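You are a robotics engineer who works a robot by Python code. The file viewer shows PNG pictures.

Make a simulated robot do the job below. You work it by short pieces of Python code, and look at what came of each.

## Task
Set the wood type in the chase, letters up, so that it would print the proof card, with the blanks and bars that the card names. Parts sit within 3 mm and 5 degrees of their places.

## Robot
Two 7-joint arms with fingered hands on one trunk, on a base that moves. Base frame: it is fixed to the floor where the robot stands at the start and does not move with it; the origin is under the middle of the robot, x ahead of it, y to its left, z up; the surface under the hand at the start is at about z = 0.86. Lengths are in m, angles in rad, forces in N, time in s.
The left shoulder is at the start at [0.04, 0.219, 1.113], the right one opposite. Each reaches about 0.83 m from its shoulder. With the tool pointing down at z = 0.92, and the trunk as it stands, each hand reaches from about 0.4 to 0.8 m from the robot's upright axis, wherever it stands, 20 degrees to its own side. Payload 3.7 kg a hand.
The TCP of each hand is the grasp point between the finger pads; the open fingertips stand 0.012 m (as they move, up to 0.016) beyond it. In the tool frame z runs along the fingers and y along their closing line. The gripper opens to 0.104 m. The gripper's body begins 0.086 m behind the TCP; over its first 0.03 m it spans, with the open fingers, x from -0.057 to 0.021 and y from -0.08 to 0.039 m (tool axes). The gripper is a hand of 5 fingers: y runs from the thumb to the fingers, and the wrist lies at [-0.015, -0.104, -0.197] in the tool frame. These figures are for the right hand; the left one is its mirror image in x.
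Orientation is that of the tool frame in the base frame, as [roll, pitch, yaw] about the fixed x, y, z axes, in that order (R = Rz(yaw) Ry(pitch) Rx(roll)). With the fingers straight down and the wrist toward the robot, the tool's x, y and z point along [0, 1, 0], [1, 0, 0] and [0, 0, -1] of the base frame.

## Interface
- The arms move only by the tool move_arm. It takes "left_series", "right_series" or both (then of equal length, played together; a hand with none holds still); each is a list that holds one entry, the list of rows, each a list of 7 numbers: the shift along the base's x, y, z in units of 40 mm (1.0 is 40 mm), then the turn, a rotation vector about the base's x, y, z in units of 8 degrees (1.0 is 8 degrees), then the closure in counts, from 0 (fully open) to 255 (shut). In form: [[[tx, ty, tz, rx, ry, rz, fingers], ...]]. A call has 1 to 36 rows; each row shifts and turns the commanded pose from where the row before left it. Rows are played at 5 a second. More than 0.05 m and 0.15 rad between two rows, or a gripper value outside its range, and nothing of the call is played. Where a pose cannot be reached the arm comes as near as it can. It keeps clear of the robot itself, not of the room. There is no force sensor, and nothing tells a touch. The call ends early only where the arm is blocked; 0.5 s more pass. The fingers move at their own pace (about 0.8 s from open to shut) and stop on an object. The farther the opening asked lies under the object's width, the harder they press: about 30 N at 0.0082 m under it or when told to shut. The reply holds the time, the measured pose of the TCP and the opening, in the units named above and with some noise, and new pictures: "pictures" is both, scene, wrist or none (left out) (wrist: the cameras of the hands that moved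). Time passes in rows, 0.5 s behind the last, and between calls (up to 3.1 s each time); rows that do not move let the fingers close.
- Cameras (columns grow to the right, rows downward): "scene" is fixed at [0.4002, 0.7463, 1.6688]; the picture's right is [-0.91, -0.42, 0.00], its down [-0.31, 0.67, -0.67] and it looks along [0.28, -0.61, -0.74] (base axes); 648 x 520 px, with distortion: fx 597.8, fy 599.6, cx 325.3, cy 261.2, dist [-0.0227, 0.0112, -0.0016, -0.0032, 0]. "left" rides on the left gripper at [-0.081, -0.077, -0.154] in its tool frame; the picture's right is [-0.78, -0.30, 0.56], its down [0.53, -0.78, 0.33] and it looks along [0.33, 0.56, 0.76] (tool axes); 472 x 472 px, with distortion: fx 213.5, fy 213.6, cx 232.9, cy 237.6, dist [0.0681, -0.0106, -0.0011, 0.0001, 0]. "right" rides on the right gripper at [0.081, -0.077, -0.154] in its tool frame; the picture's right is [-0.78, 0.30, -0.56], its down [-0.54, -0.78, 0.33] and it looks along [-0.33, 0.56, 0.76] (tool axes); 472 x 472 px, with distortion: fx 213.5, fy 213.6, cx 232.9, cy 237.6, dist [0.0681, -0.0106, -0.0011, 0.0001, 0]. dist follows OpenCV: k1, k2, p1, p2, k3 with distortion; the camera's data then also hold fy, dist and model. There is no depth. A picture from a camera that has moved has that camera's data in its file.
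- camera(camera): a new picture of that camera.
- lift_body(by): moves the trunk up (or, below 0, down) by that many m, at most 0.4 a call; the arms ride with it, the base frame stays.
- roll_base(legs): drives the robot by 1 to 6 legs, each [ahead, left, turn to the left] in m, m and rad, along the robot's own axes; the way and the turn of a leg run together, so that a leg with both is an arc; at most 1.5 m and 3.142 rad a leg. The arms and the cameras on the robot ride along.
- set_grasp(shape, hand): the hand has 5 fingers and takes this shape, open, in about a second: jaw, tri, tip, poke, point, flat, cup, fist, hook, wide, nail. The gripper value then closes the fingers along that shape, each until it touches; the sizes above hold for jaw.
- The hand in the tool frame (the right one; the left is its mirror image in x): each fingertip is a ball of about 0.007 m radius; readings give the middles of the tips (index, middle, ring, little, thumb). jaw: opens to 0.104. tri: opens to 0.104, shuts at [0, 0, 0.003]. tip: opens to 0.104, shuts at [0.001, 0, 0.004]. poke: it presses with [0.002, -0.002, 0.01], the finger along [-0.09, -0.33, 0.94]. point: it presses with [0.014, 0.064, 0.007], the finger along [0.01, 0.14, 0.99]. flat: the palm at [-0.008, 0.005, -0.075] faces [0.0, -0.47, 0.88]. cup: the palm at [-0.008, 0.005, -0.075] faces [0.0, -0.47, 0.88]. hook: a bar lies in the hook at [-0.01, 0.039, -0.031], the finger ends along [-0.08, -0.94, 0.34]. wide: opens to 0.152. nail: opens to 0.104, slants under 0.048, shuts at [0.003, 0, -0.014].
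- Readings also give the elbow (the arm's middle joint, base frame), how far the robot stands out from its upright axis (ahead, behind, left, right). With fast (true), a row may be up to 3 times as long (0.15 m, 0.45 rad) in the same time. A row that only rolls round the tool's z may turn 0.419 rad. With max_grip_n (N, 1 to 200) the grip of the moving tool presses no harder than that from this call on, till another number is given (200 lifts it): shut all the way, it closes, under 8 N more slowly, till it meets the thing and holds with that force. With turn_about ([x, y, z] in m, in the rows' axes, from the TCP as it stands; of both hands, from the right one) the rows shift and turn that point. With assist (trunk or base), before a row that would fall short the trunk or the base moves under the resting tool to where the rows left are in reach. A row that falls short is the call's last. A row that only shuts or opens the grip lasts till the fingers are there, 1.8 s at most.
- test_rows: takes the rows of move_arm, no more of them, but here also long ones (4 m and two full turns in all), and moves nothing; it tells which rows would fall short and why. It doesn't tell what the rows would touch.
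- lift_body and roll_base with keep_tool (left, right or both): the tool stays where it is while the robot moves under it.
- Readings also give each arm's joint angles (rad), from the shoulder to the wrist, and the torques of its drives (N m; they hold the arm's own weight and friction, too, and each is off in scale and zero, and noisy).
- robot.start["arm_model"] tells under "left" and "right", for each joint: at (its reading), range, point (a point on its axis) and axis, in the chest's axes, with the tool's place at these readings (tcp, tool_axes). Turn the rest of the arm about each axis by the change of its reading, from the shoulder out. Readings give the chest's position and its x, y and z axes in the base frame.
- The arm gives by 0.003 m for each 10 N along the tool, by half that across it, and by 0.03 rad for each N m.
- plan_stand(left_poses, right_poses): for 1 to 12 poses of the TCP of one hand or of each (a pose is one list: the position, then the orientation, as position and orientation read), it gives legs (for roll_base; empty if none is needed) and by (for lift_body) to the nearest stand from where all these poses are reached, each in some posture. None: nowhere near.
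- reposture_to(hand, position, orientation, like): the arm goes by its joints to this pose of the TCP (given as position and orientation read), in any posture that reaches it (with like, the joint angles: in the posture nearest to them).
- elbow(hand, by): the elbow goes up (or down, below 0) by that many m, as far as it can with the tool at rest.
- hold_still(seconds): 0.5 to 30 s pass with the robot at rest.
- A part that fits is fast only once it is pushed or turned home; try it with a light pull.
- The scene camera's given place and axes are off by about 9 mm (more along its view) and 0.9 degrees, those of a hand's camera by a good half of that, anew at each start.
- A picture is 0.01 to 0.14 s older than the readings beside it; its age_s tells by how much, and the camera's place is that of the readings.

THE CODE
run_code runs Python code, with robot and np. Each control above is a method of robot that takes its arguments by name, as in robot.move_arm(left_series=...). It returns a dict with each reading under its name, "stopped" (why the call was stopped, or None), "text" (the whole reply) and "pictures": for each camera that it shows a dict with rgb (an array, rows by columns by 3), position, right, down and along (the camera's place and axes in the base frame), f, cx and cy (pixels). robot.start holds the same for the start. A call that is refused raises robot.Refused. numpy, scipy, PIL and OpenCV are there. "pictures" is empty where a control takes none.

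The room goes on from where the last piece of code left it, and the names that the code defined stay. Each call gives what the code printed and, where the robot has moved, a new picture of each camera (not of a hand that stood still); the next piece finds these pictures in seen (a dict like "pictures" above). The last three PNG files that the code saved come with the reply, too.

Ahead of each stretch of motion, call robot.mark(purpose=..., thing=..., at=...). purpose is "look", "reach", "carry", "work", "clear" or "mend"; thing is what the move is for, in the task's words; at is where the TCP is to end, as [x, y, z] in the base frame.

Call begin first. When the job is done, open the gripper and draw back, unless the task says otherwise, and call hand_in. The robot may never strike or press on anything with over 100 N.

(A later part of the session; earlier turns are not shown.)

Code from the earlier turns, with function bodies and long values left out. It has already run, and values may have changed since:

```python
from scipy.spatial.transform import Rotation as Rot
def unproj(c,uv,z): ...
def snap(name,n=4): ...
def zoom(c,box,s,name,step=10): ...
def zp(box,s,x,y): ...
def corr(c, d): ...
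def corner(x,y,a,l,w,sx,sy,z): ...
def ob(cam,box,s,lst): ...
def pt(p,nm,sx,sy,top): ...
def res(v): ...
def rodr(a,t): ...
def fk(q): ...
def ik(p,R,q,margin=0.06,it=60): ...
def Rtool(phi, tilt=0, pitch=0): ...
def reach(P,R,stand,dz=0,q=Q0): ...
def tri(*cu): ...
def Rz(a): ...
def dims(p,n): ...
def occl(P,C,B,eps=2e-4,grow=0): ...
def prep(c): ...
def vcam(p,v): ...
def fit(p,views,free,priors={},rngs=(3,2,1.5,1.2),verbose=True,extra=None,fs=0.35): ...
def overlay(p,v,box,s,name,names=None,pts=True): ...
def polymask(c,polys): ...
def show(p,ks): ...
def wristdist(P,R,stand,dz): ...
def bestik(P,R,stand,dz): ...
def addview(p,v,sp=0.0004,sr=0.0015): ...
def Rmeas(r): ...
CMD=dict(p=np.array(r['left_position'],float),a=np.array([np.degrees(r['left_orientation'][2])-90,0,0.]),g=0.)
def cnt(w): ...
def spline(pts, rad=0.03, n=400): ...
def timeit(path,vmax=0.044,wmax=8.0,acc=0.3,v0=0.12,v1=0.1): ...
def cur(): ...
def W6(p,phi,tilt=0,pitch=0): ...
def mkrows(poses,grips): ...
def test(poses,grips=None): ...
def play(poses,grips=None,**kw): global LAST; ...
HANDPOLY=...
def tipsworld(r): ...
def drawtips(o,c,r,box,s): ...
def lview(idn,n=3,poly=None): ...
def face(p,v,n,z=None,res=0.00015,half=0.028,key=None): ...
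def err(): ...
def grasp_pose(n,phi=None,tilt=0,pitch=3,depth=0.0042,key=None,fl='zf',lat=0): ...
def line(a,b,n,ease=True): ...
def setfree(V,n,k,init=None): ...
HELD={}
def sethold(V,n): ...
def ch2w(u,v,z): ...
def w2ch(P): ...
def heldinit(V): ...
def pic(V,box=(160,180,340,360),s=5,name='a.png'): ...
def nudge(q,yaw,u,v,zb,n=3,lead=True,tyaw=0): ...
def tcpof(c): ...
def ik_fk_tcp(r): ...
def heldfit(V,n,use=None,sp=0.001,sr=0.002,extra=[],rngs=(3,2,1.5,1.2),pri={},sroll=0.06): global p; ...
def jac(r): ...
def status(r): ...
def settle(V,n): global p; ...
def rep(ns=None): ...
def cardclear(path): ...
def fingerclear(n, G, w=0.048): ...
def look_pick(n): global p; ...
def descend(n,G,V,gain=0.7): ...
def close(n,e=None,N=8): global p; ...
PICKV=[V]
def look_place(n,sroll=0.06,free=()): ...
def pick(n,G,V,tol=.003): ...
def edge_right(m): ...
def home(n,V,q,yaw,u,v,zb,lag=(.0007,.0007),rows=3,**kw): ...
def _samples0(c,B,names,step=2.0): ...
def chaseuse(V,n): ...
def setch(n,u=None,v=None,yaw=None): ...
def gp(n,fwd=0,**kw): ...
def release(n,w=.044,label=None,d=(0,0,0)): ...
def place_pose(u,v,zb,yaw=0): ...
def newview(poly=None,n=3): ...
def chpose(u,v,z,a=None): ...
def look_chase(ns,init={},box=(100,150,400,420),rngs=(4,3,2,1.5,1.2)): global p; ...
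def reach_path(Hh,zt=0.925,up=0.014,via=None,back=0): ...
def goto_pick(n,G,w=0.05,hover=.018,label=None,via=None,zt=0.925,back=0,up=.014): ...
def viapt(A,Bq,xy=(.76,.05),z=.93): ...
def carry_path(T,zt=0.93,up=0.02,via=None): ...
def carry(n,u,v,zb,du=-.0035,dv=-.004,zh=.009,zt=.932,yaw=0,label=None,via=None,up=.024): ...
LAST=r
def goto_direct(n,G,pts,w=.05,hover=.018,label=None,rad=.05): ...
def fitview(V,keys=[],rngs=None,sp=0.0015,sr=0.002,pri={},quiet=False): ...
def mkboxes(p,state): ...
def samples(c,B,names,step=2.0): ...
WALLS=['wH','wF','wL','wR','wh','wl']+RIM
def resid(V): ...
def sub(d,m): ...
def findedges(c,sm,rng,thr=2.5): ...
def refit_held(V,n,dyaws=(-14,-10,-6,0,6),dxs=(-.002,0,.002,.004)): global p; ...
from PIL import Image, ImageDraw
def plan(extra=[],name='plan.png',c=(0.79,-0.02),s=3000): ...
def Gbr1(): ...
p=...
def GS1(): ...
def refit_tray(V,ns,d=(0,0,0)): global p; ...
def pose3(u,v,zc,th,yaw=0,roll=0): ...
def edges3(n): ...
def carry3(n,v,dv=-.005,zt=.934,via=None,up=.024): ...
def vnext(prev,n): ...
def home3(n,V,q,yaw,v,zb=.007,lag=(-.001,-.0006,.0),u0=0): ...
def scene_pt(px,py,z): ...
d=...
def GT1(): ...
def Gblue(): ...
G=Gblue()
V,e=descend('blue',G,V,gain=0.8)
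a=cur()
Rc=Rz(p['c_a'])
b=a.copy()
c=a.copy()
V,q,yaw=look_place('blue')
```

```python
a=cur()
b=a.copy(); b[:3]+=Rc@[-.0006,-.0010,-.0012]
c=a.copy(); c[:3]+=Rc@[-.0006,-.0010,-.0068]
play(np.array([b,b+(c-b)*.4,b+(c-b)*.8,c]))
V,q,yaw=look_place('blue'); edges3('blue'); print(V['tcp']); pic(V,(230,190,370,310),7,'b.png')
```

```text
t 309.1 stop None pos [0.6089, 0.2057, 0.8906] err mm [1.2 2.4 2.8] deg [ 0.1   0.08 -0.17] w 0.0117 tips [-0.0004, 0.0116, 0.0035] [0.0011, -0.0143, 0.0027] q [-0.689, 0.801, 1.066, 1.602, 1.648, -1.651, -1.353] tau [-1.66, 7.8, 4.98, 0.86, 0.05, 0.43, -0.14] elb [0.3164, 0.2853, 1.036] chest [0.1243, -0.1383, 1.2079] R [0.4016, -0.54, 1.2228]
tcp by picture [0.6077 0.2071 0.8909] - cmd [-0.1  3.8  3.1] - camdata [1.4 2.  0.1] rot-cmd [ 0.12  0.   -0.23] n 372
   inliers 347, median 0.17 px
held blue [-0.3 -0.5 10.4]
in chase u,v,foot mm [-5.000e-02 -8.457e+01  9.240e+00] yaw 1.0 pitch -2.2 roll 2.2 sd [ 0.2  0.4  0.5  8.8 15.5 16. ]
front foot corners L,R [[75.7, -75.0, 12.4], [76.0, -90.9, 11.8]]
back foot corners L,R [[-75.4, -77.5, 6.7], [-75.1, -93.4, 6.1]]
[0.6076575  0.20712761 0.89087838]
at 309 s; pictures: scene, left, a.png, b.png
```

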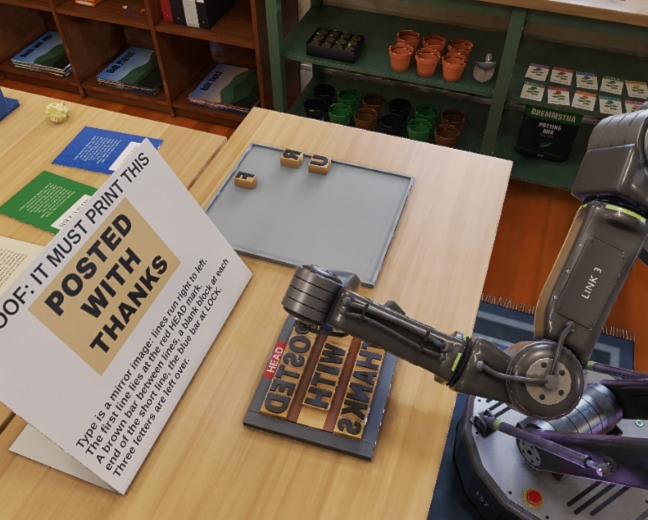

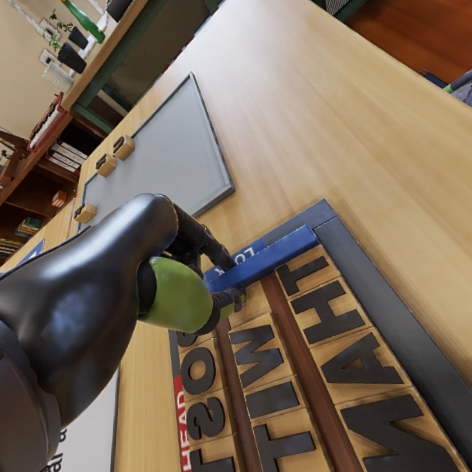

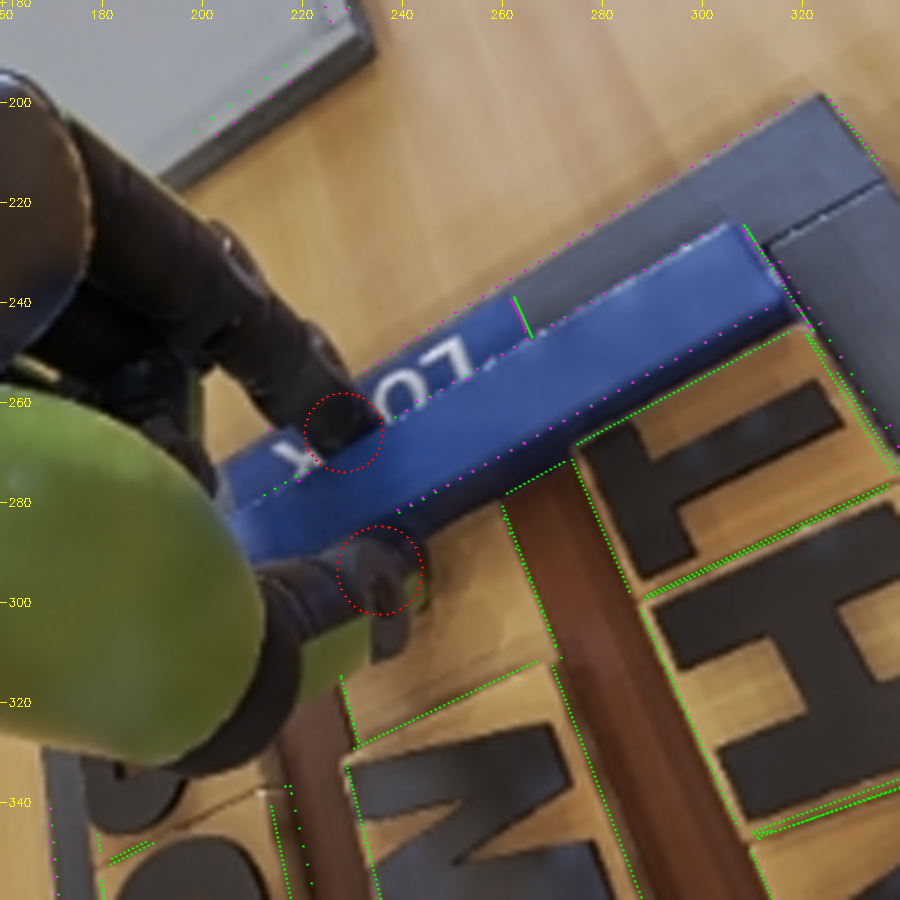

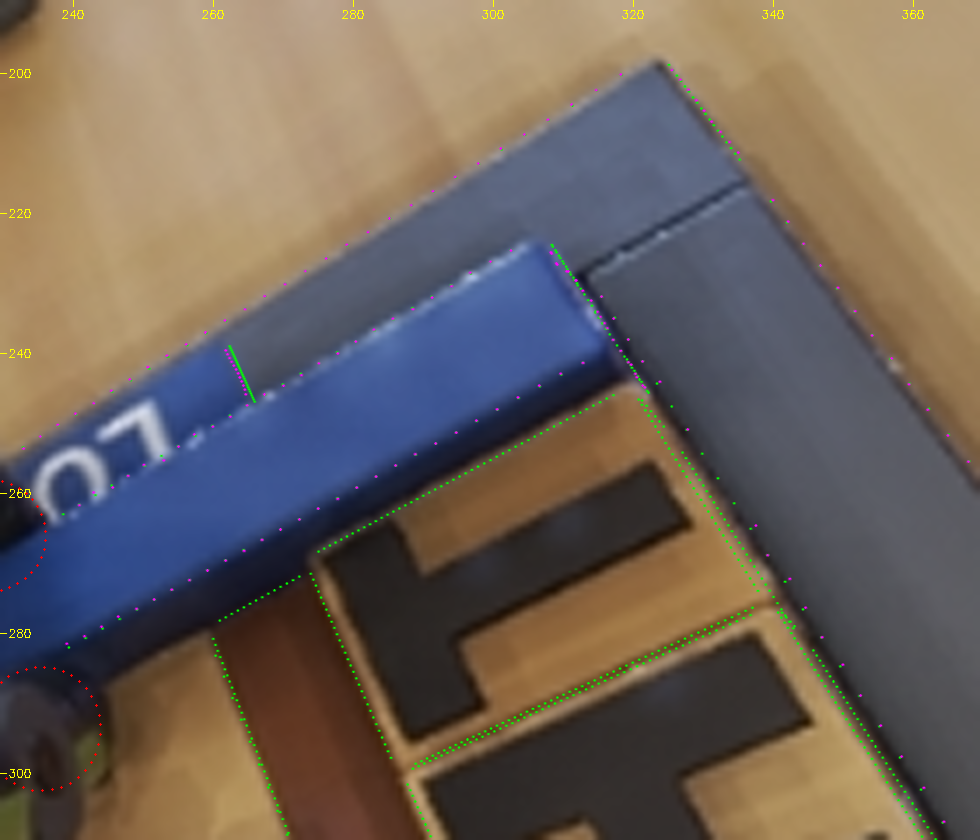

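```python
AM=robot.start['arm_model']['left']
def jac(qv,r):
    Rch=np.array(r['chest axes']).T; oc=np.array(r['chest position'])
    R=np.eye(3); t=np.zeros(3); ax=[]; pt=[]
    for i in range(7):
        a_=R@np.array(AM['axis'][i]); p_=R@np.array(AM['point'][i])+t; ax.append(a_); pt.append(p_)
        Ri=Rot.from_rotvec(a_/np.linalg.norm(a_)*(qv[i]-AM['at'][i])).as_matrix(); R=Ri@R; t=Ri@(t-p_)+p_
    tcp=R@np.array(AM['tcp'])+t
    J=np.array([np.r_[Rch@np.cross(a_,tcp-p_),Rch@a_] for a_,p_ in zip(ax,pt)]).T
    return J,oc+Rch@tcp
J,tc=jac(LAST['left_joint angles'],LAST); print(tc.round(3)); print(J.round(2))
t0=np.array([-1.26,9.02,6.8,2.32,0.54,0.25,0.01])*.5+np.array([-1.9,9.3,7.24,1.59,0.38,0.16,-0.02])*.5
dt=np.array(LAST['left_joint torques'])-t0; w=1/np.array([.5,.5,.5,.4,.12,.1,.06])
F=np.linalg.lstsq((-J[:3].T)*w[:,None],dt*w,rcond=None)[0]; print('force on hand',F.round(1),'res',(dt+J[:3].T@F).round(2))
from PIL import ImageOps
im=robot.camera(camera='left')['pictures']['left']['rgb']
g=(255*(im/255.)**.55).astype(np.uint8)
Image.fromarray(g[230:340,190:300]).resize((990,990),Image.BICUBIC).save('c.png')
s=robot.camera(camera='scene')['pictures']['scene']['rgb']; g=(255*(s/255.)**.7).astype(np.uint8)
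Image.fromarray(g[280:380,270:390]).resize((960,800),Image.BICUBIC).save('s.png')
```

```text
[0.609 0.206 0.884]
[[ 0.26  0.26  0.17  0.01 -0.01  0.22 -0.03]
 [-0.18 -0.01  0.16 -0.21 -0.19 -0.02 -0.02]
 [ 0.16  0.26  0.26  0.14  0.11  0.01  0.01]
 [-0.57  0.63 -0.05  0.18 -0.98 -0.09 -0.09]
 [-0.82 -0.44 -0.84 -0.54 -0.03 -0.8   0.6 ]
 [ 0.   -0.64  0.54 -0.82 -0.19  0.59  0.79]]
force on hand [-1.4  1.7  7.2] res [ 0.39  0.14 -0.11 -0.46  0.04 -0.04 -0.05]
at 309 s; pictures: c.png, s.png
```

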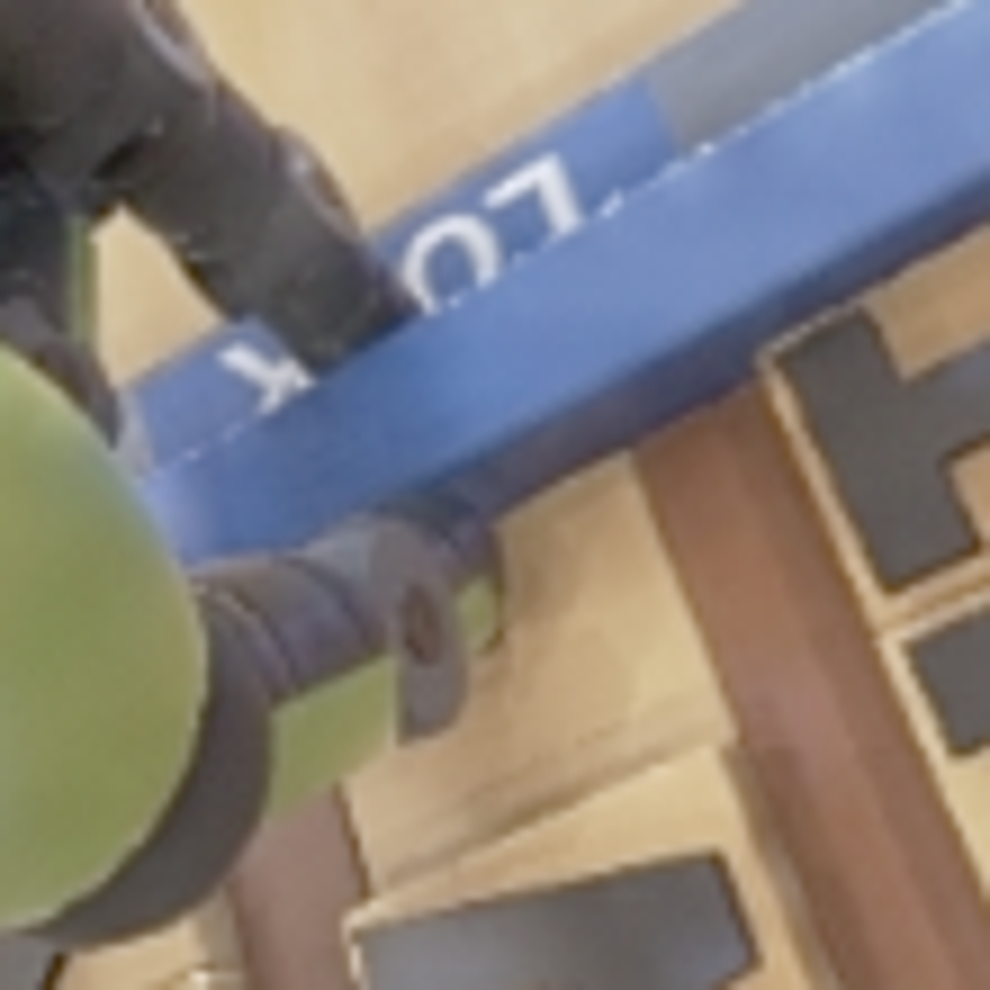

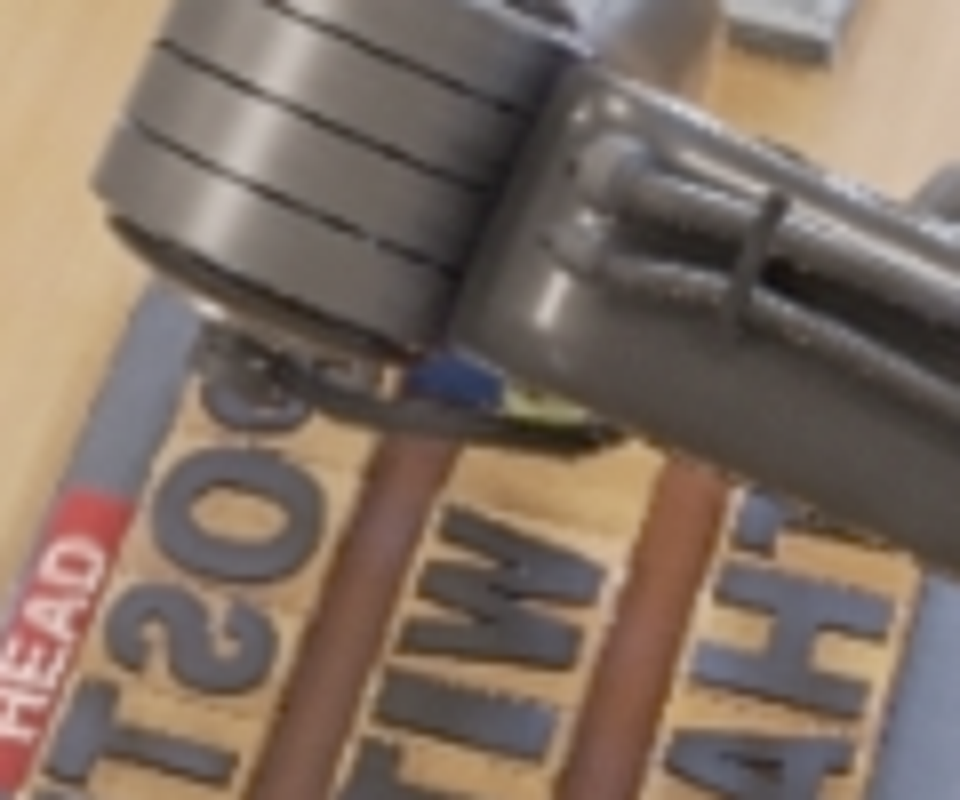

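```python
print([k for k in PICKV[-1].keys()])
def getrgb(Vv):
    for k in ('rgb','im','img','pic'):
        if k in Vv:
            x=Vv[k]; return x['rgb'] if isinstance(x,dict) else x
i0=np.asarray(getrgb(PICKV[-1])); print(i0.shape,i0.dtype)
ims=[robot.camera(camera='left')['pictures']['left']['rgb'].astype(float) for _ in range(6)]; i1=np.mean(ims,0)
def crop(i,box,s):
    g=(255*(np.clip(i,0,255)/255.)**.6).astype(np.uint8); return Image.fromarray(g[box[1]:box[3],box[0]:box[2]]).resize(((box[2]-box[0])*s,(box[3]-box[1])*s),Image.BICUBIC)
out=Image.new('RGB',(1040,1040))
for k,i in enumerate((i0,i1)):
    c=crop(i,(200,215,330,280) if False else (205,218,335,283),8); out.paste(c,(0,520*k))
d=ImageDraw.Draw(out)
for k in (0,1):
    for x in range(0,1040,80): d.line([x,520*k,x,520*k+520],fill=(255,255,0),width=1) if False else None
    for (a_,b_) in (((236,263.6),(307,225)),((243,281),(317,241))):
        d.line([(a_[0]-205+.5)*8,(a_[1]-218+.5)*8+520*k,(b_[0]-205+.5)*8,(b_[1]-218+.5)*8+520*k],fill=(255,0,0))
out.save('c.png')
```

```text
['id', 'cam', 'c', 'state', 'r', 'use', 'e', 'tcp', 'R']
() object
Traceback (most recent call last):
  File "code135", line 12, in <module>
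    c=crop(i,(200,215,330,280) if False else (205,218,335,283),8); out.paste(c,(0,520*k))
  File "code135", line 9, in crop
    g=(255*(np.clip(i,0,255)/255.)**.6).astype(np.uint8); return Image.fromarray(g[box[1]:box[3],box[0]:box[2]]).resize(((box[2]-box[0])*s,(box[3]-box[1])*s),Image.BICUBIC)
            ~~~~~~~^^^^^^^^^
TypeError: '>=' not supported between instances of 'NoneType' and 'int'
at 309 s; pictures: none, as the robot has not moved
```

```python
print(type(PICKV[-1]['c']), PICKV[-1]['c'].keys() if isinstance(PICKV[-1]['c'],dict) else '', type(PICKV[-1]['cam']))
i0=np.asarray(PICKV[-1]['c']['rgb']).astype(float)
out=Image.new('RGB',(1040,1280))
for k,i in enumerate((i0,i1)):
    c=crop(i,(205,218,335,298),8); out.paste(c,(0,640*k))
d=ImageDraw.Draw(out)
for k in (0,1):
    for (a_,b_) in (((236,263.6),(307,225)),((243,281),(317,241))):
        d.line([(a_[0]-205+.5)*8,(a_[1]-218+.5)*8+640*k,(b_[0]-205+.5)*8,(b_[1]-218+.5)*8+640*k],fill=(255,0,0))
out.save('c.png')
```

```text
<class 'dict'> dict_keys(['position', 'right', 'down', 'along', 'f', 'cx', 'cy', 'fy', 'dist', 'model', 'age_s', 'rgb', 'sd', 'mask', 'lab', 'sm']) <class 'str'>
at 309 s; pictures: c.png
```

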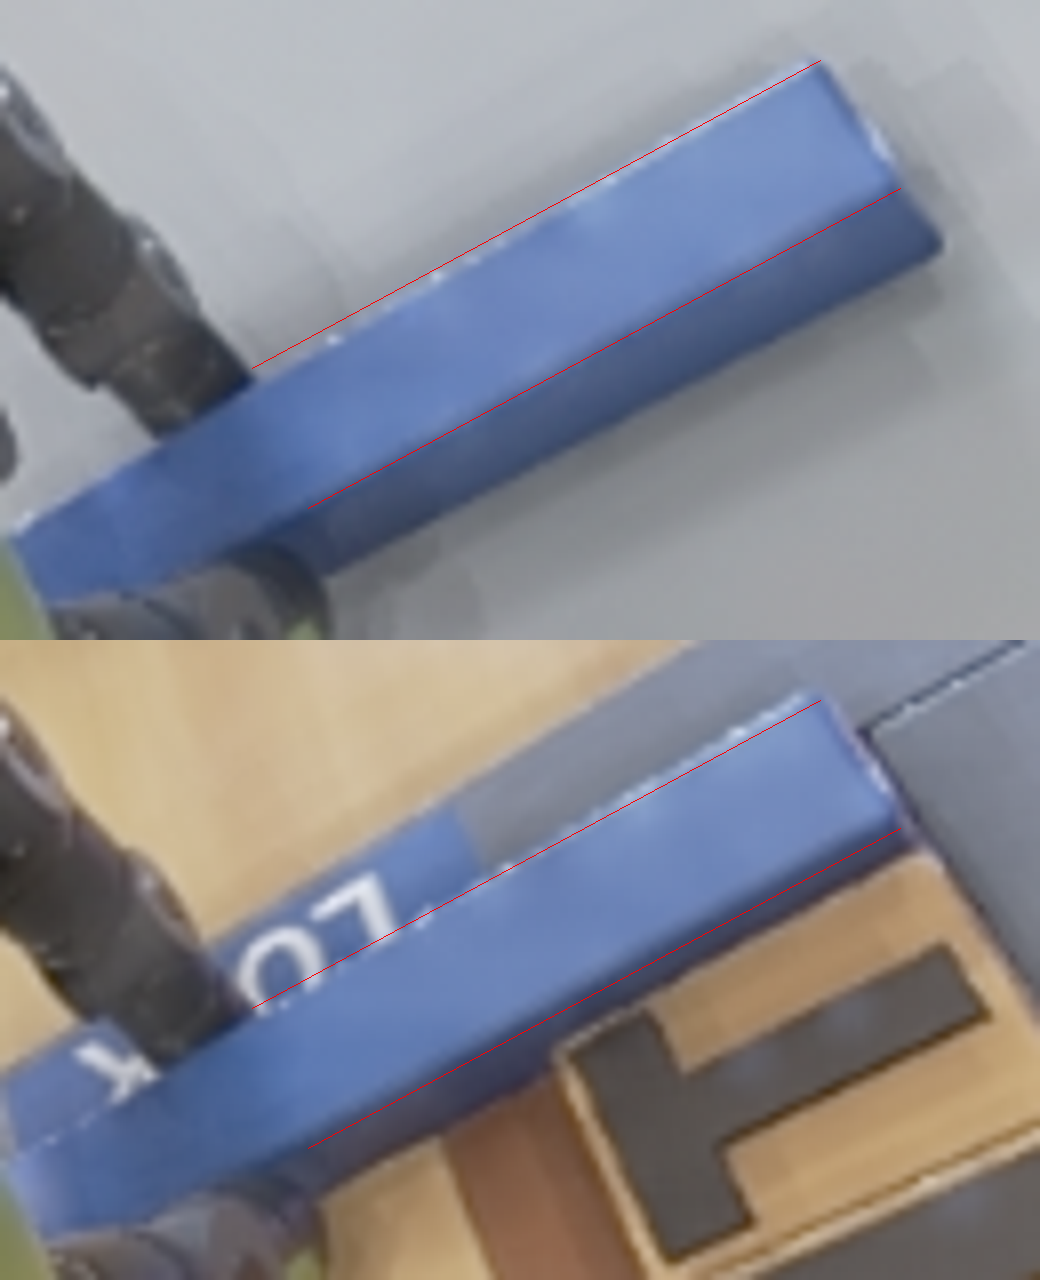

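```python
a=cur(); a[2]+=.002
robot.mark(purpose="clear",thing="blue bar",at=(CMD['p']+[0,0,0.03]).tolist())
play([a],cnt(.024))
V=newview(HANDPOLY); V['use']=WALLS; fitview(V); e0=V['e']; settle(V,'blue'); V['e']={'q':np.concatenate([e0['q'],V['e']['q']])}; V['use']=WALLS
k='bluec'; print((w2ch([p[k+'_x'],p[k+'_y'],0])*1000).round(1), np.degrees(p[k+'_a']-p['c_a']))
pic(V,(190,190,370,330),5)
i2=np.mean([robot.camera(camera='left')['pictures']['left']['rgb'].astype(float) for _ in range(4)],0)
out=Image.new('RGB',(1040,1280))
for k_,i in enumerate((i1,i2)): out.paste(crop(i,(205,218,335,298),8),(0,640*k_))
out.save('c.png')
```

```text
t 310.5 stop None pos [0.609, 0.2056, 0.8911] err mm [1.3 2.3 1.3] deg [ 0.08  0.19 -0.17] w 0.0295 tips [-0.0008, 0.0184, 0.0035] [0.0, -0.0246, 0.0029] q [-0.689, 0.803, 1.068, 1.604, 1.649, -1.653, -1.347] tau [-2.23, 8.21, 6.58, 1.37, 0.27, 0.28, -0.03] elb [0.3164, 0.2853, 1.036] chest [0.1247, -0.1382, 1.2078] R [0.402, -0.5399, 1.2227]
tcp by picture [0.6076 0.2067 0.8909] - cmd [-0.1  3.4  1.1] - camdata [ 1.4  0.8 -1. ] rot-cmd [ 0.06  0.13 -0.17] n 387
   inliers 330, median 0.15 px
blue u 0.1 (75.8..-75.5) v -85.5 (-77.6..-93.5) yaw -0.6
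[ 1.00e-01 -8.55e+01 -8.62e+02] -0.6181979681918178
at 311 s; pictures: scene, left, a.png, c.png
```

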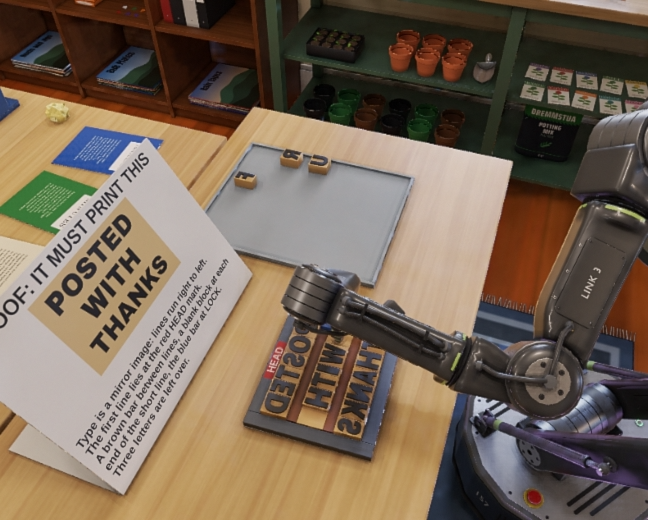

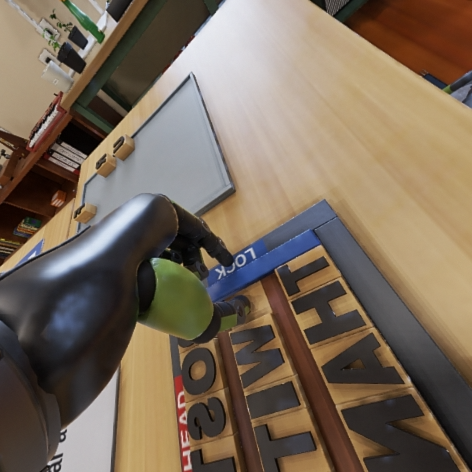

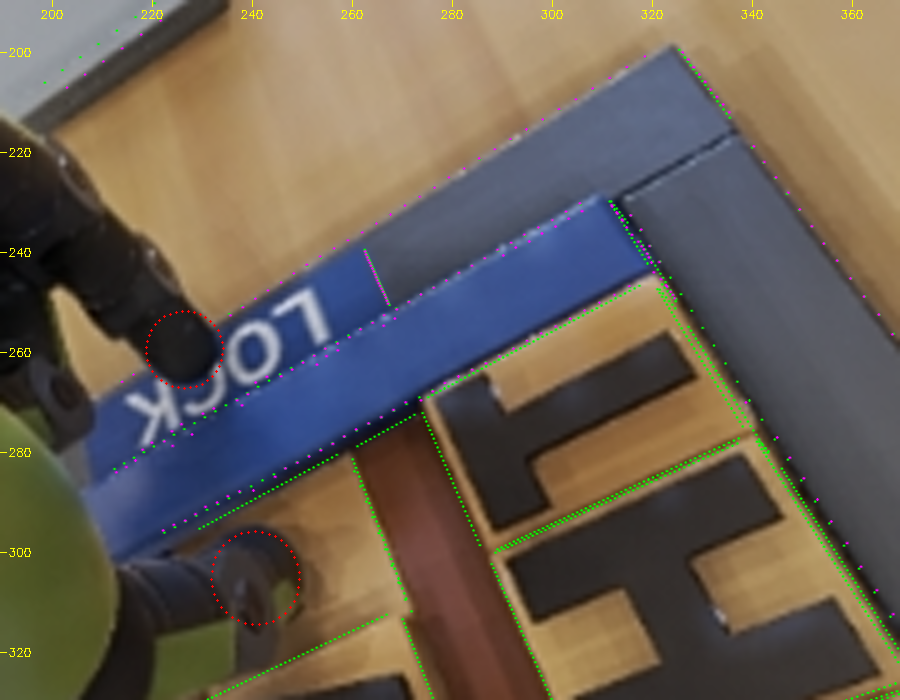

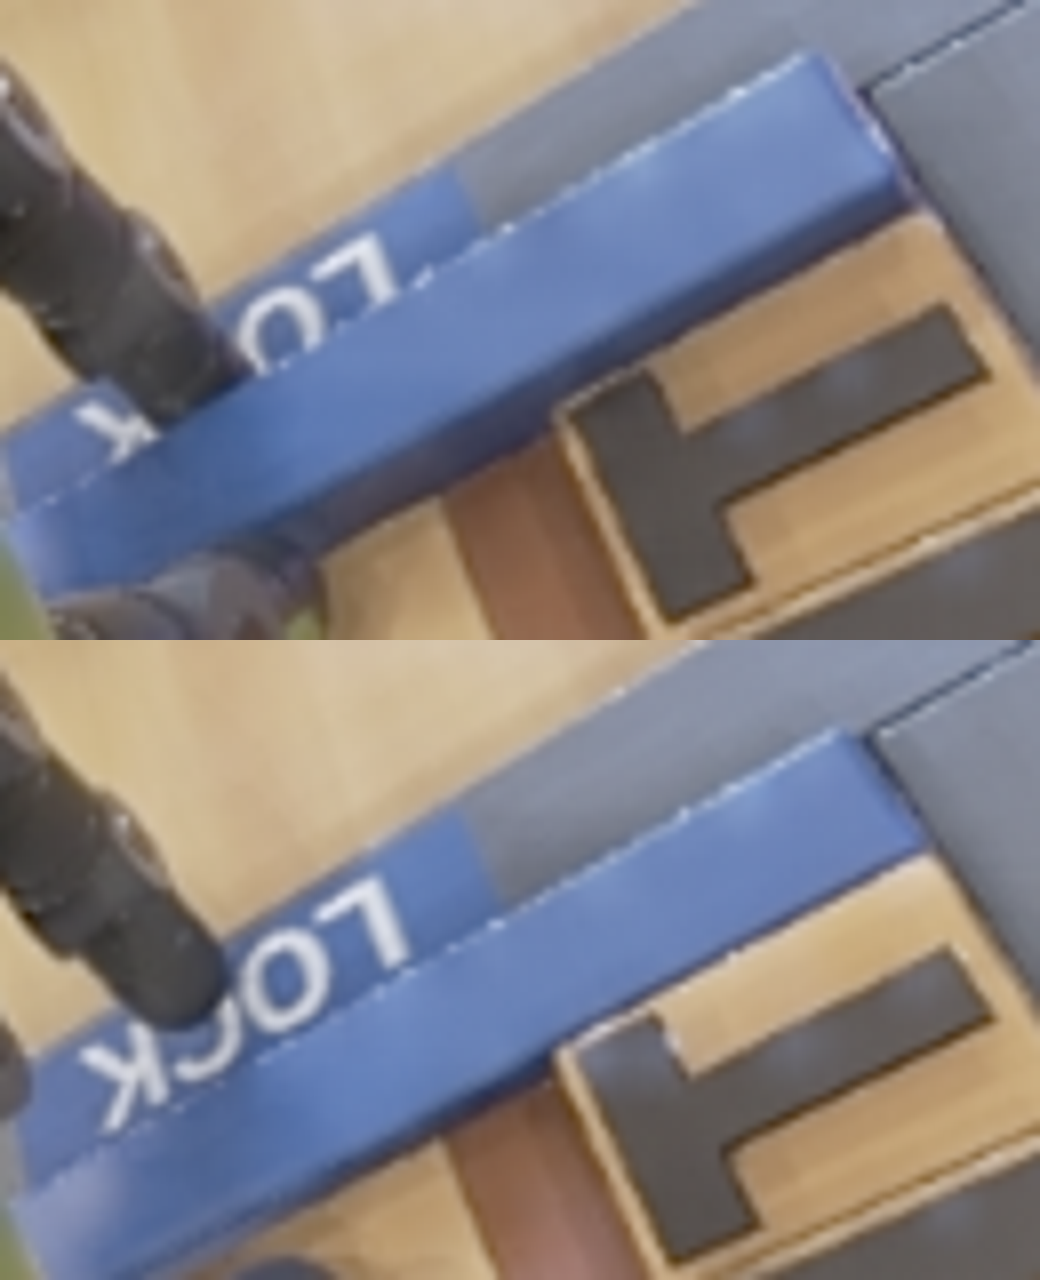

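```python
a=cur(); b=a+[0,0,.07,0,0,0]; c=a.copy(); c[:3]=[.50,.17,1.02]; c[3]=-65
path=timeit(spline([a,b,c],rad=[.04])); t=test(path)['text']; print(len(path),cardclear(path),t.split('\n')[0]); assert t.startswith('every row')
robot.mark(purpose="clear",thing="blue bar",at=c[:3].tolist())
play(path,[CMD['g'] if w[2]<.915 else 0 for w in path])
s=np.mean([robot.camera(camera='scene')['pictures']['scene']['rgb'].astype(float) for _ in range(4)],0).astype(np.uint8)
Image.fromarray(s[295:470,235:415]).resize((900,875),Image.LANCZOS).save('s.png')
```

```text
7 (0.165, 0, 6) every row is in reach
t 312.5 stop None pos [0.4967, 0.1717, 1.0233] err mm [-3.3  1.7  3.3] deg [-0.05  0.36  0.27] w 0.0914 tips [0.0001, 0.0571, 0.0021] [0.0002, -0.0596, 0.0011] q [-0.831, 0.581, 1.59, 2.189, 1.822, -1.841, -0.737] tau [-4.79, 5.95, 5.66, -0.13, 0.44, 0.55, 0.0] elb [0.2372, 0.2792, 1.0309] chest [0.1249, -0.1393, 1.2096] R [0.4015, -0.5396, 1.2286]
at 313 s; pictures: scene, right, left, s.png
```

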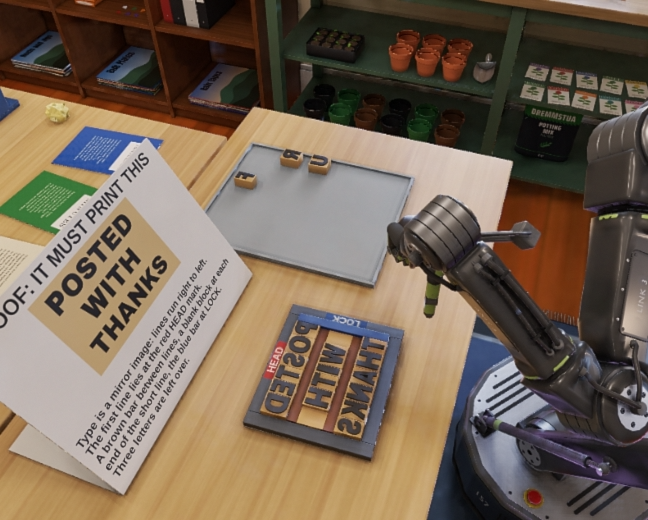

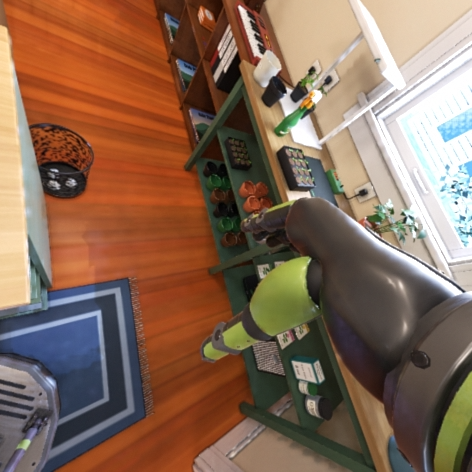

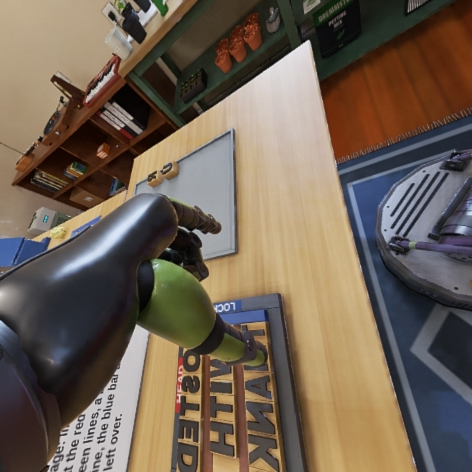

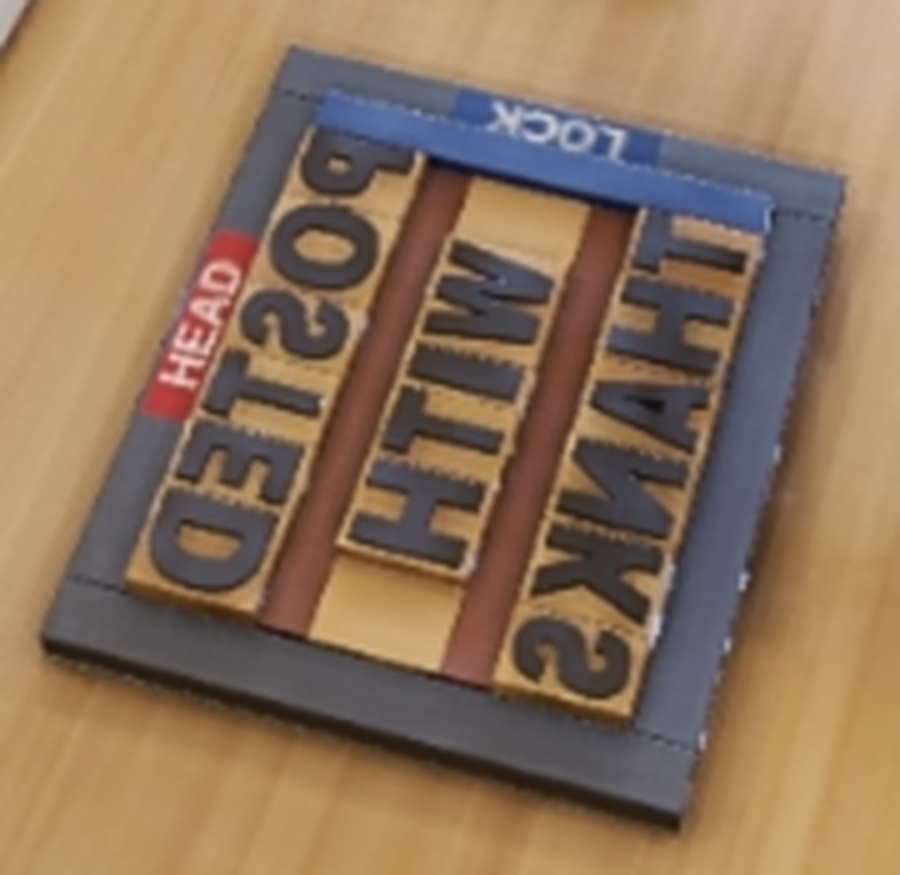

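```python
import cv2
S=robot.camera(camera='scene')['pictures']['scene']
src=np.float32([[235+290/5,295+46/5],[235+846/5,295+176/5],[235+682/5,295+812/5],[235+42/5,295+636/5]])-.5  # head-right, foot-right, foot-left, head-left (rim top)
k=4; Wd,Hd=227.2*k,192.8*k
dst=np.float32([[Wd,0],[Wd,Hd],[0,Hd],[0,0]])+20
M=cv2.getPerspectiveTransform(src,dst); w=cv2.warpPerspective(s,M,(int(Wd+40),int(Hd+40)),flags=cv2.INTER_CUBIC)
Image.fromarray(w[:,::-1]).save('print.png')
rep(); 
im=np.mean([robot.camera(camera='left')['pictures']['left']['rgb'].astype(float) for _ in range(4)],0)
crop(im,(160,280,320,472),5).save('c.png')
print({n:np.round([p[n+'_x'],p[n+'_y'],np.degrees(p[n+'_a'])],3).tolist() for n in 'FRU'})
s0=robot.start['pictures']['scene']['rgb']; o=Image.new('RGB',(1296,520)); o.paste(Image.fromarray(s0),(0,0)); o.paste(Image.fromarray(s),(648,0)); o.save('s.png')
```

```text
D u 56.5 (76.5..36.6) v 77.5 (93.9..61.1) yaw -0.6
E u 56.6 (76.5..36.6) v 49.1 (61.1..37.1) yaw -0.7
T2 u 56.8 (76.7..36.8) v 24.3 (37.2..11.4) yaw -1.4
S2 u 56.7 (76.6..36.8) v -1.5 (11.0..-13.9) yaw 0.0
O u 57.1 (77.0..37.1) v -31.7 (-14.2..-49.2) yaw 0.1
P u 56.6 (76.5..36.7) v -63.3 (-50.0..-76.7) yaw 0.1
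br2 u 28.9 (36.8..21.0) v 8.6 (93.6..-76.4) yaw 0.2
B1 u 0.8 (20.7..-19.1) v 79.6 (93.5..65.6) yaw -0.7
H1 u 0.8 (20.7..-19.1) v 49.5 (65.3..33.7) yaw -0.2
T3 u 0.8 (20.7..-19.1) v 20.8 (33.7..7.9) yaw -0.8
I u 0.8 (20.7..-19.1) v 0.2 (8.0..-7.6) yaw 0.3
W u 0.8 (20.7..-19.1) v -28.7 (-8.6..-48.7) yaw 0.0
B2 u 1.4 (21.3..-18.5) v -63.1 (-49.2..-77.1) yaw -0.1
br1 u -26.8 (-18.9..-34.7) v 8.3 (93.3..-76.7) yaw 0.6
S1 u -55.3 (-35.4..-75.2) v 81.1 (93.5..68.6) yaw -0.3
K u -55.6 (-35.7..-75.5) v 54.4 (68.9..39.8) yaw -0.7
N u -55.6 (-35.7..-75.5) v 24.9 (39.8..9.9) yaw -0.3
A u -55.3 (-35.4..-75.2) v -4.2 (9.6..-18.0) yaw -0.6
H2 u -55.2 (-35.2..-75.1) v -34.7 (-18.9..-50.5) yaw -0.0
T1 u -54.8 (-34.8..-74.7) v -62.9 (-50.0..-75.8) yaw -0.3
blue u 0.1 (75.8..-75.5) v -85.5 (-77.6..-93.5) yaw -0.6
{'F': [0.937, -0.056, 4.094], 'R': [0.882, -0.157, 5.089], 'U': [0.818, -0.163, 7.297]}
at 315 s; pictures: print.png, c.png, s.png
```

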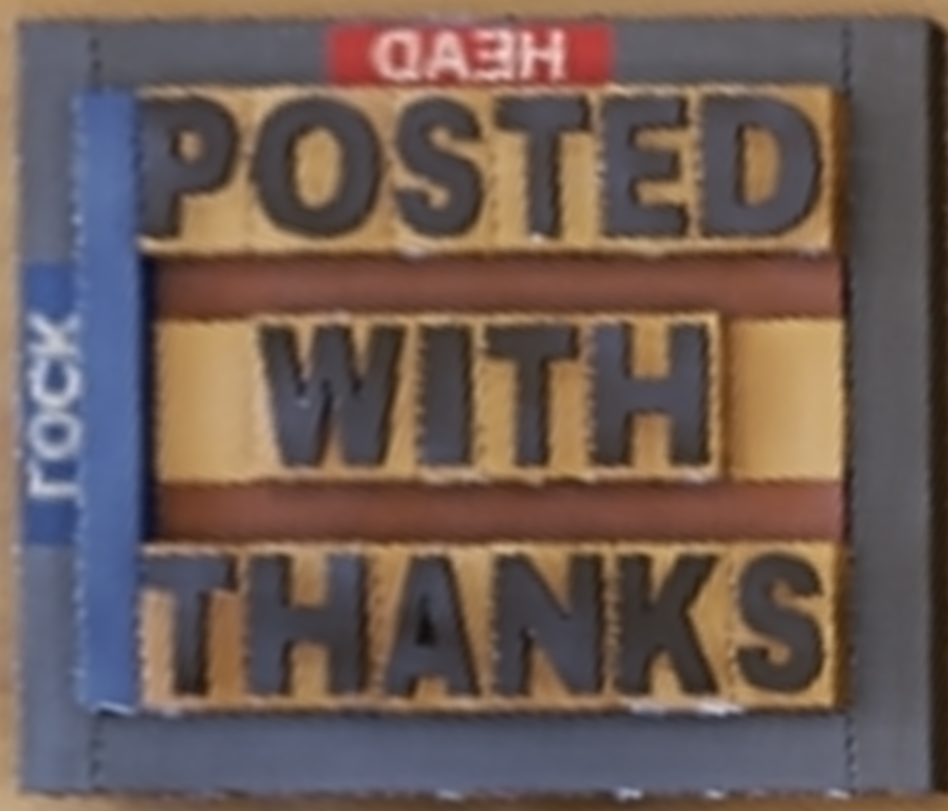

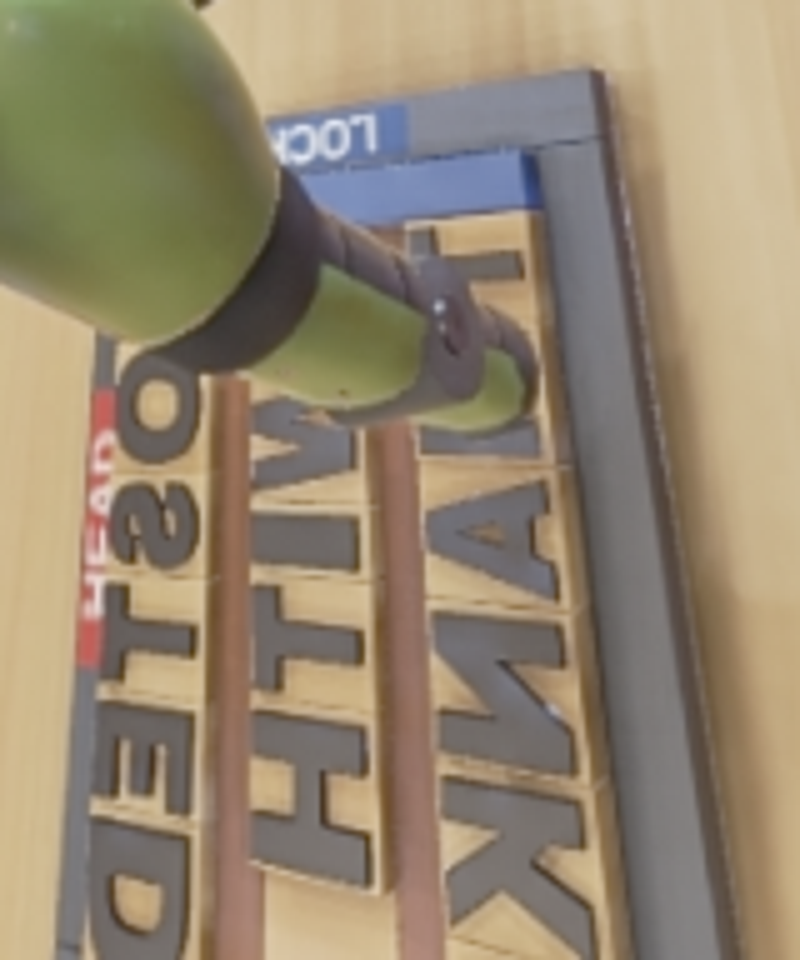

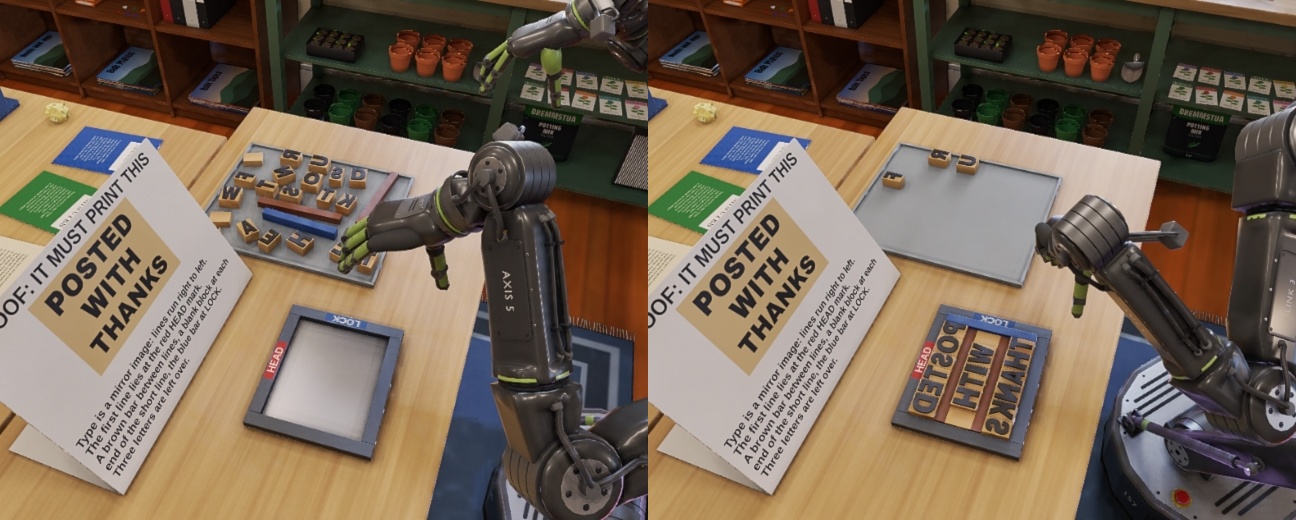

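Request:
hand_in()

```text
Handed in.
```

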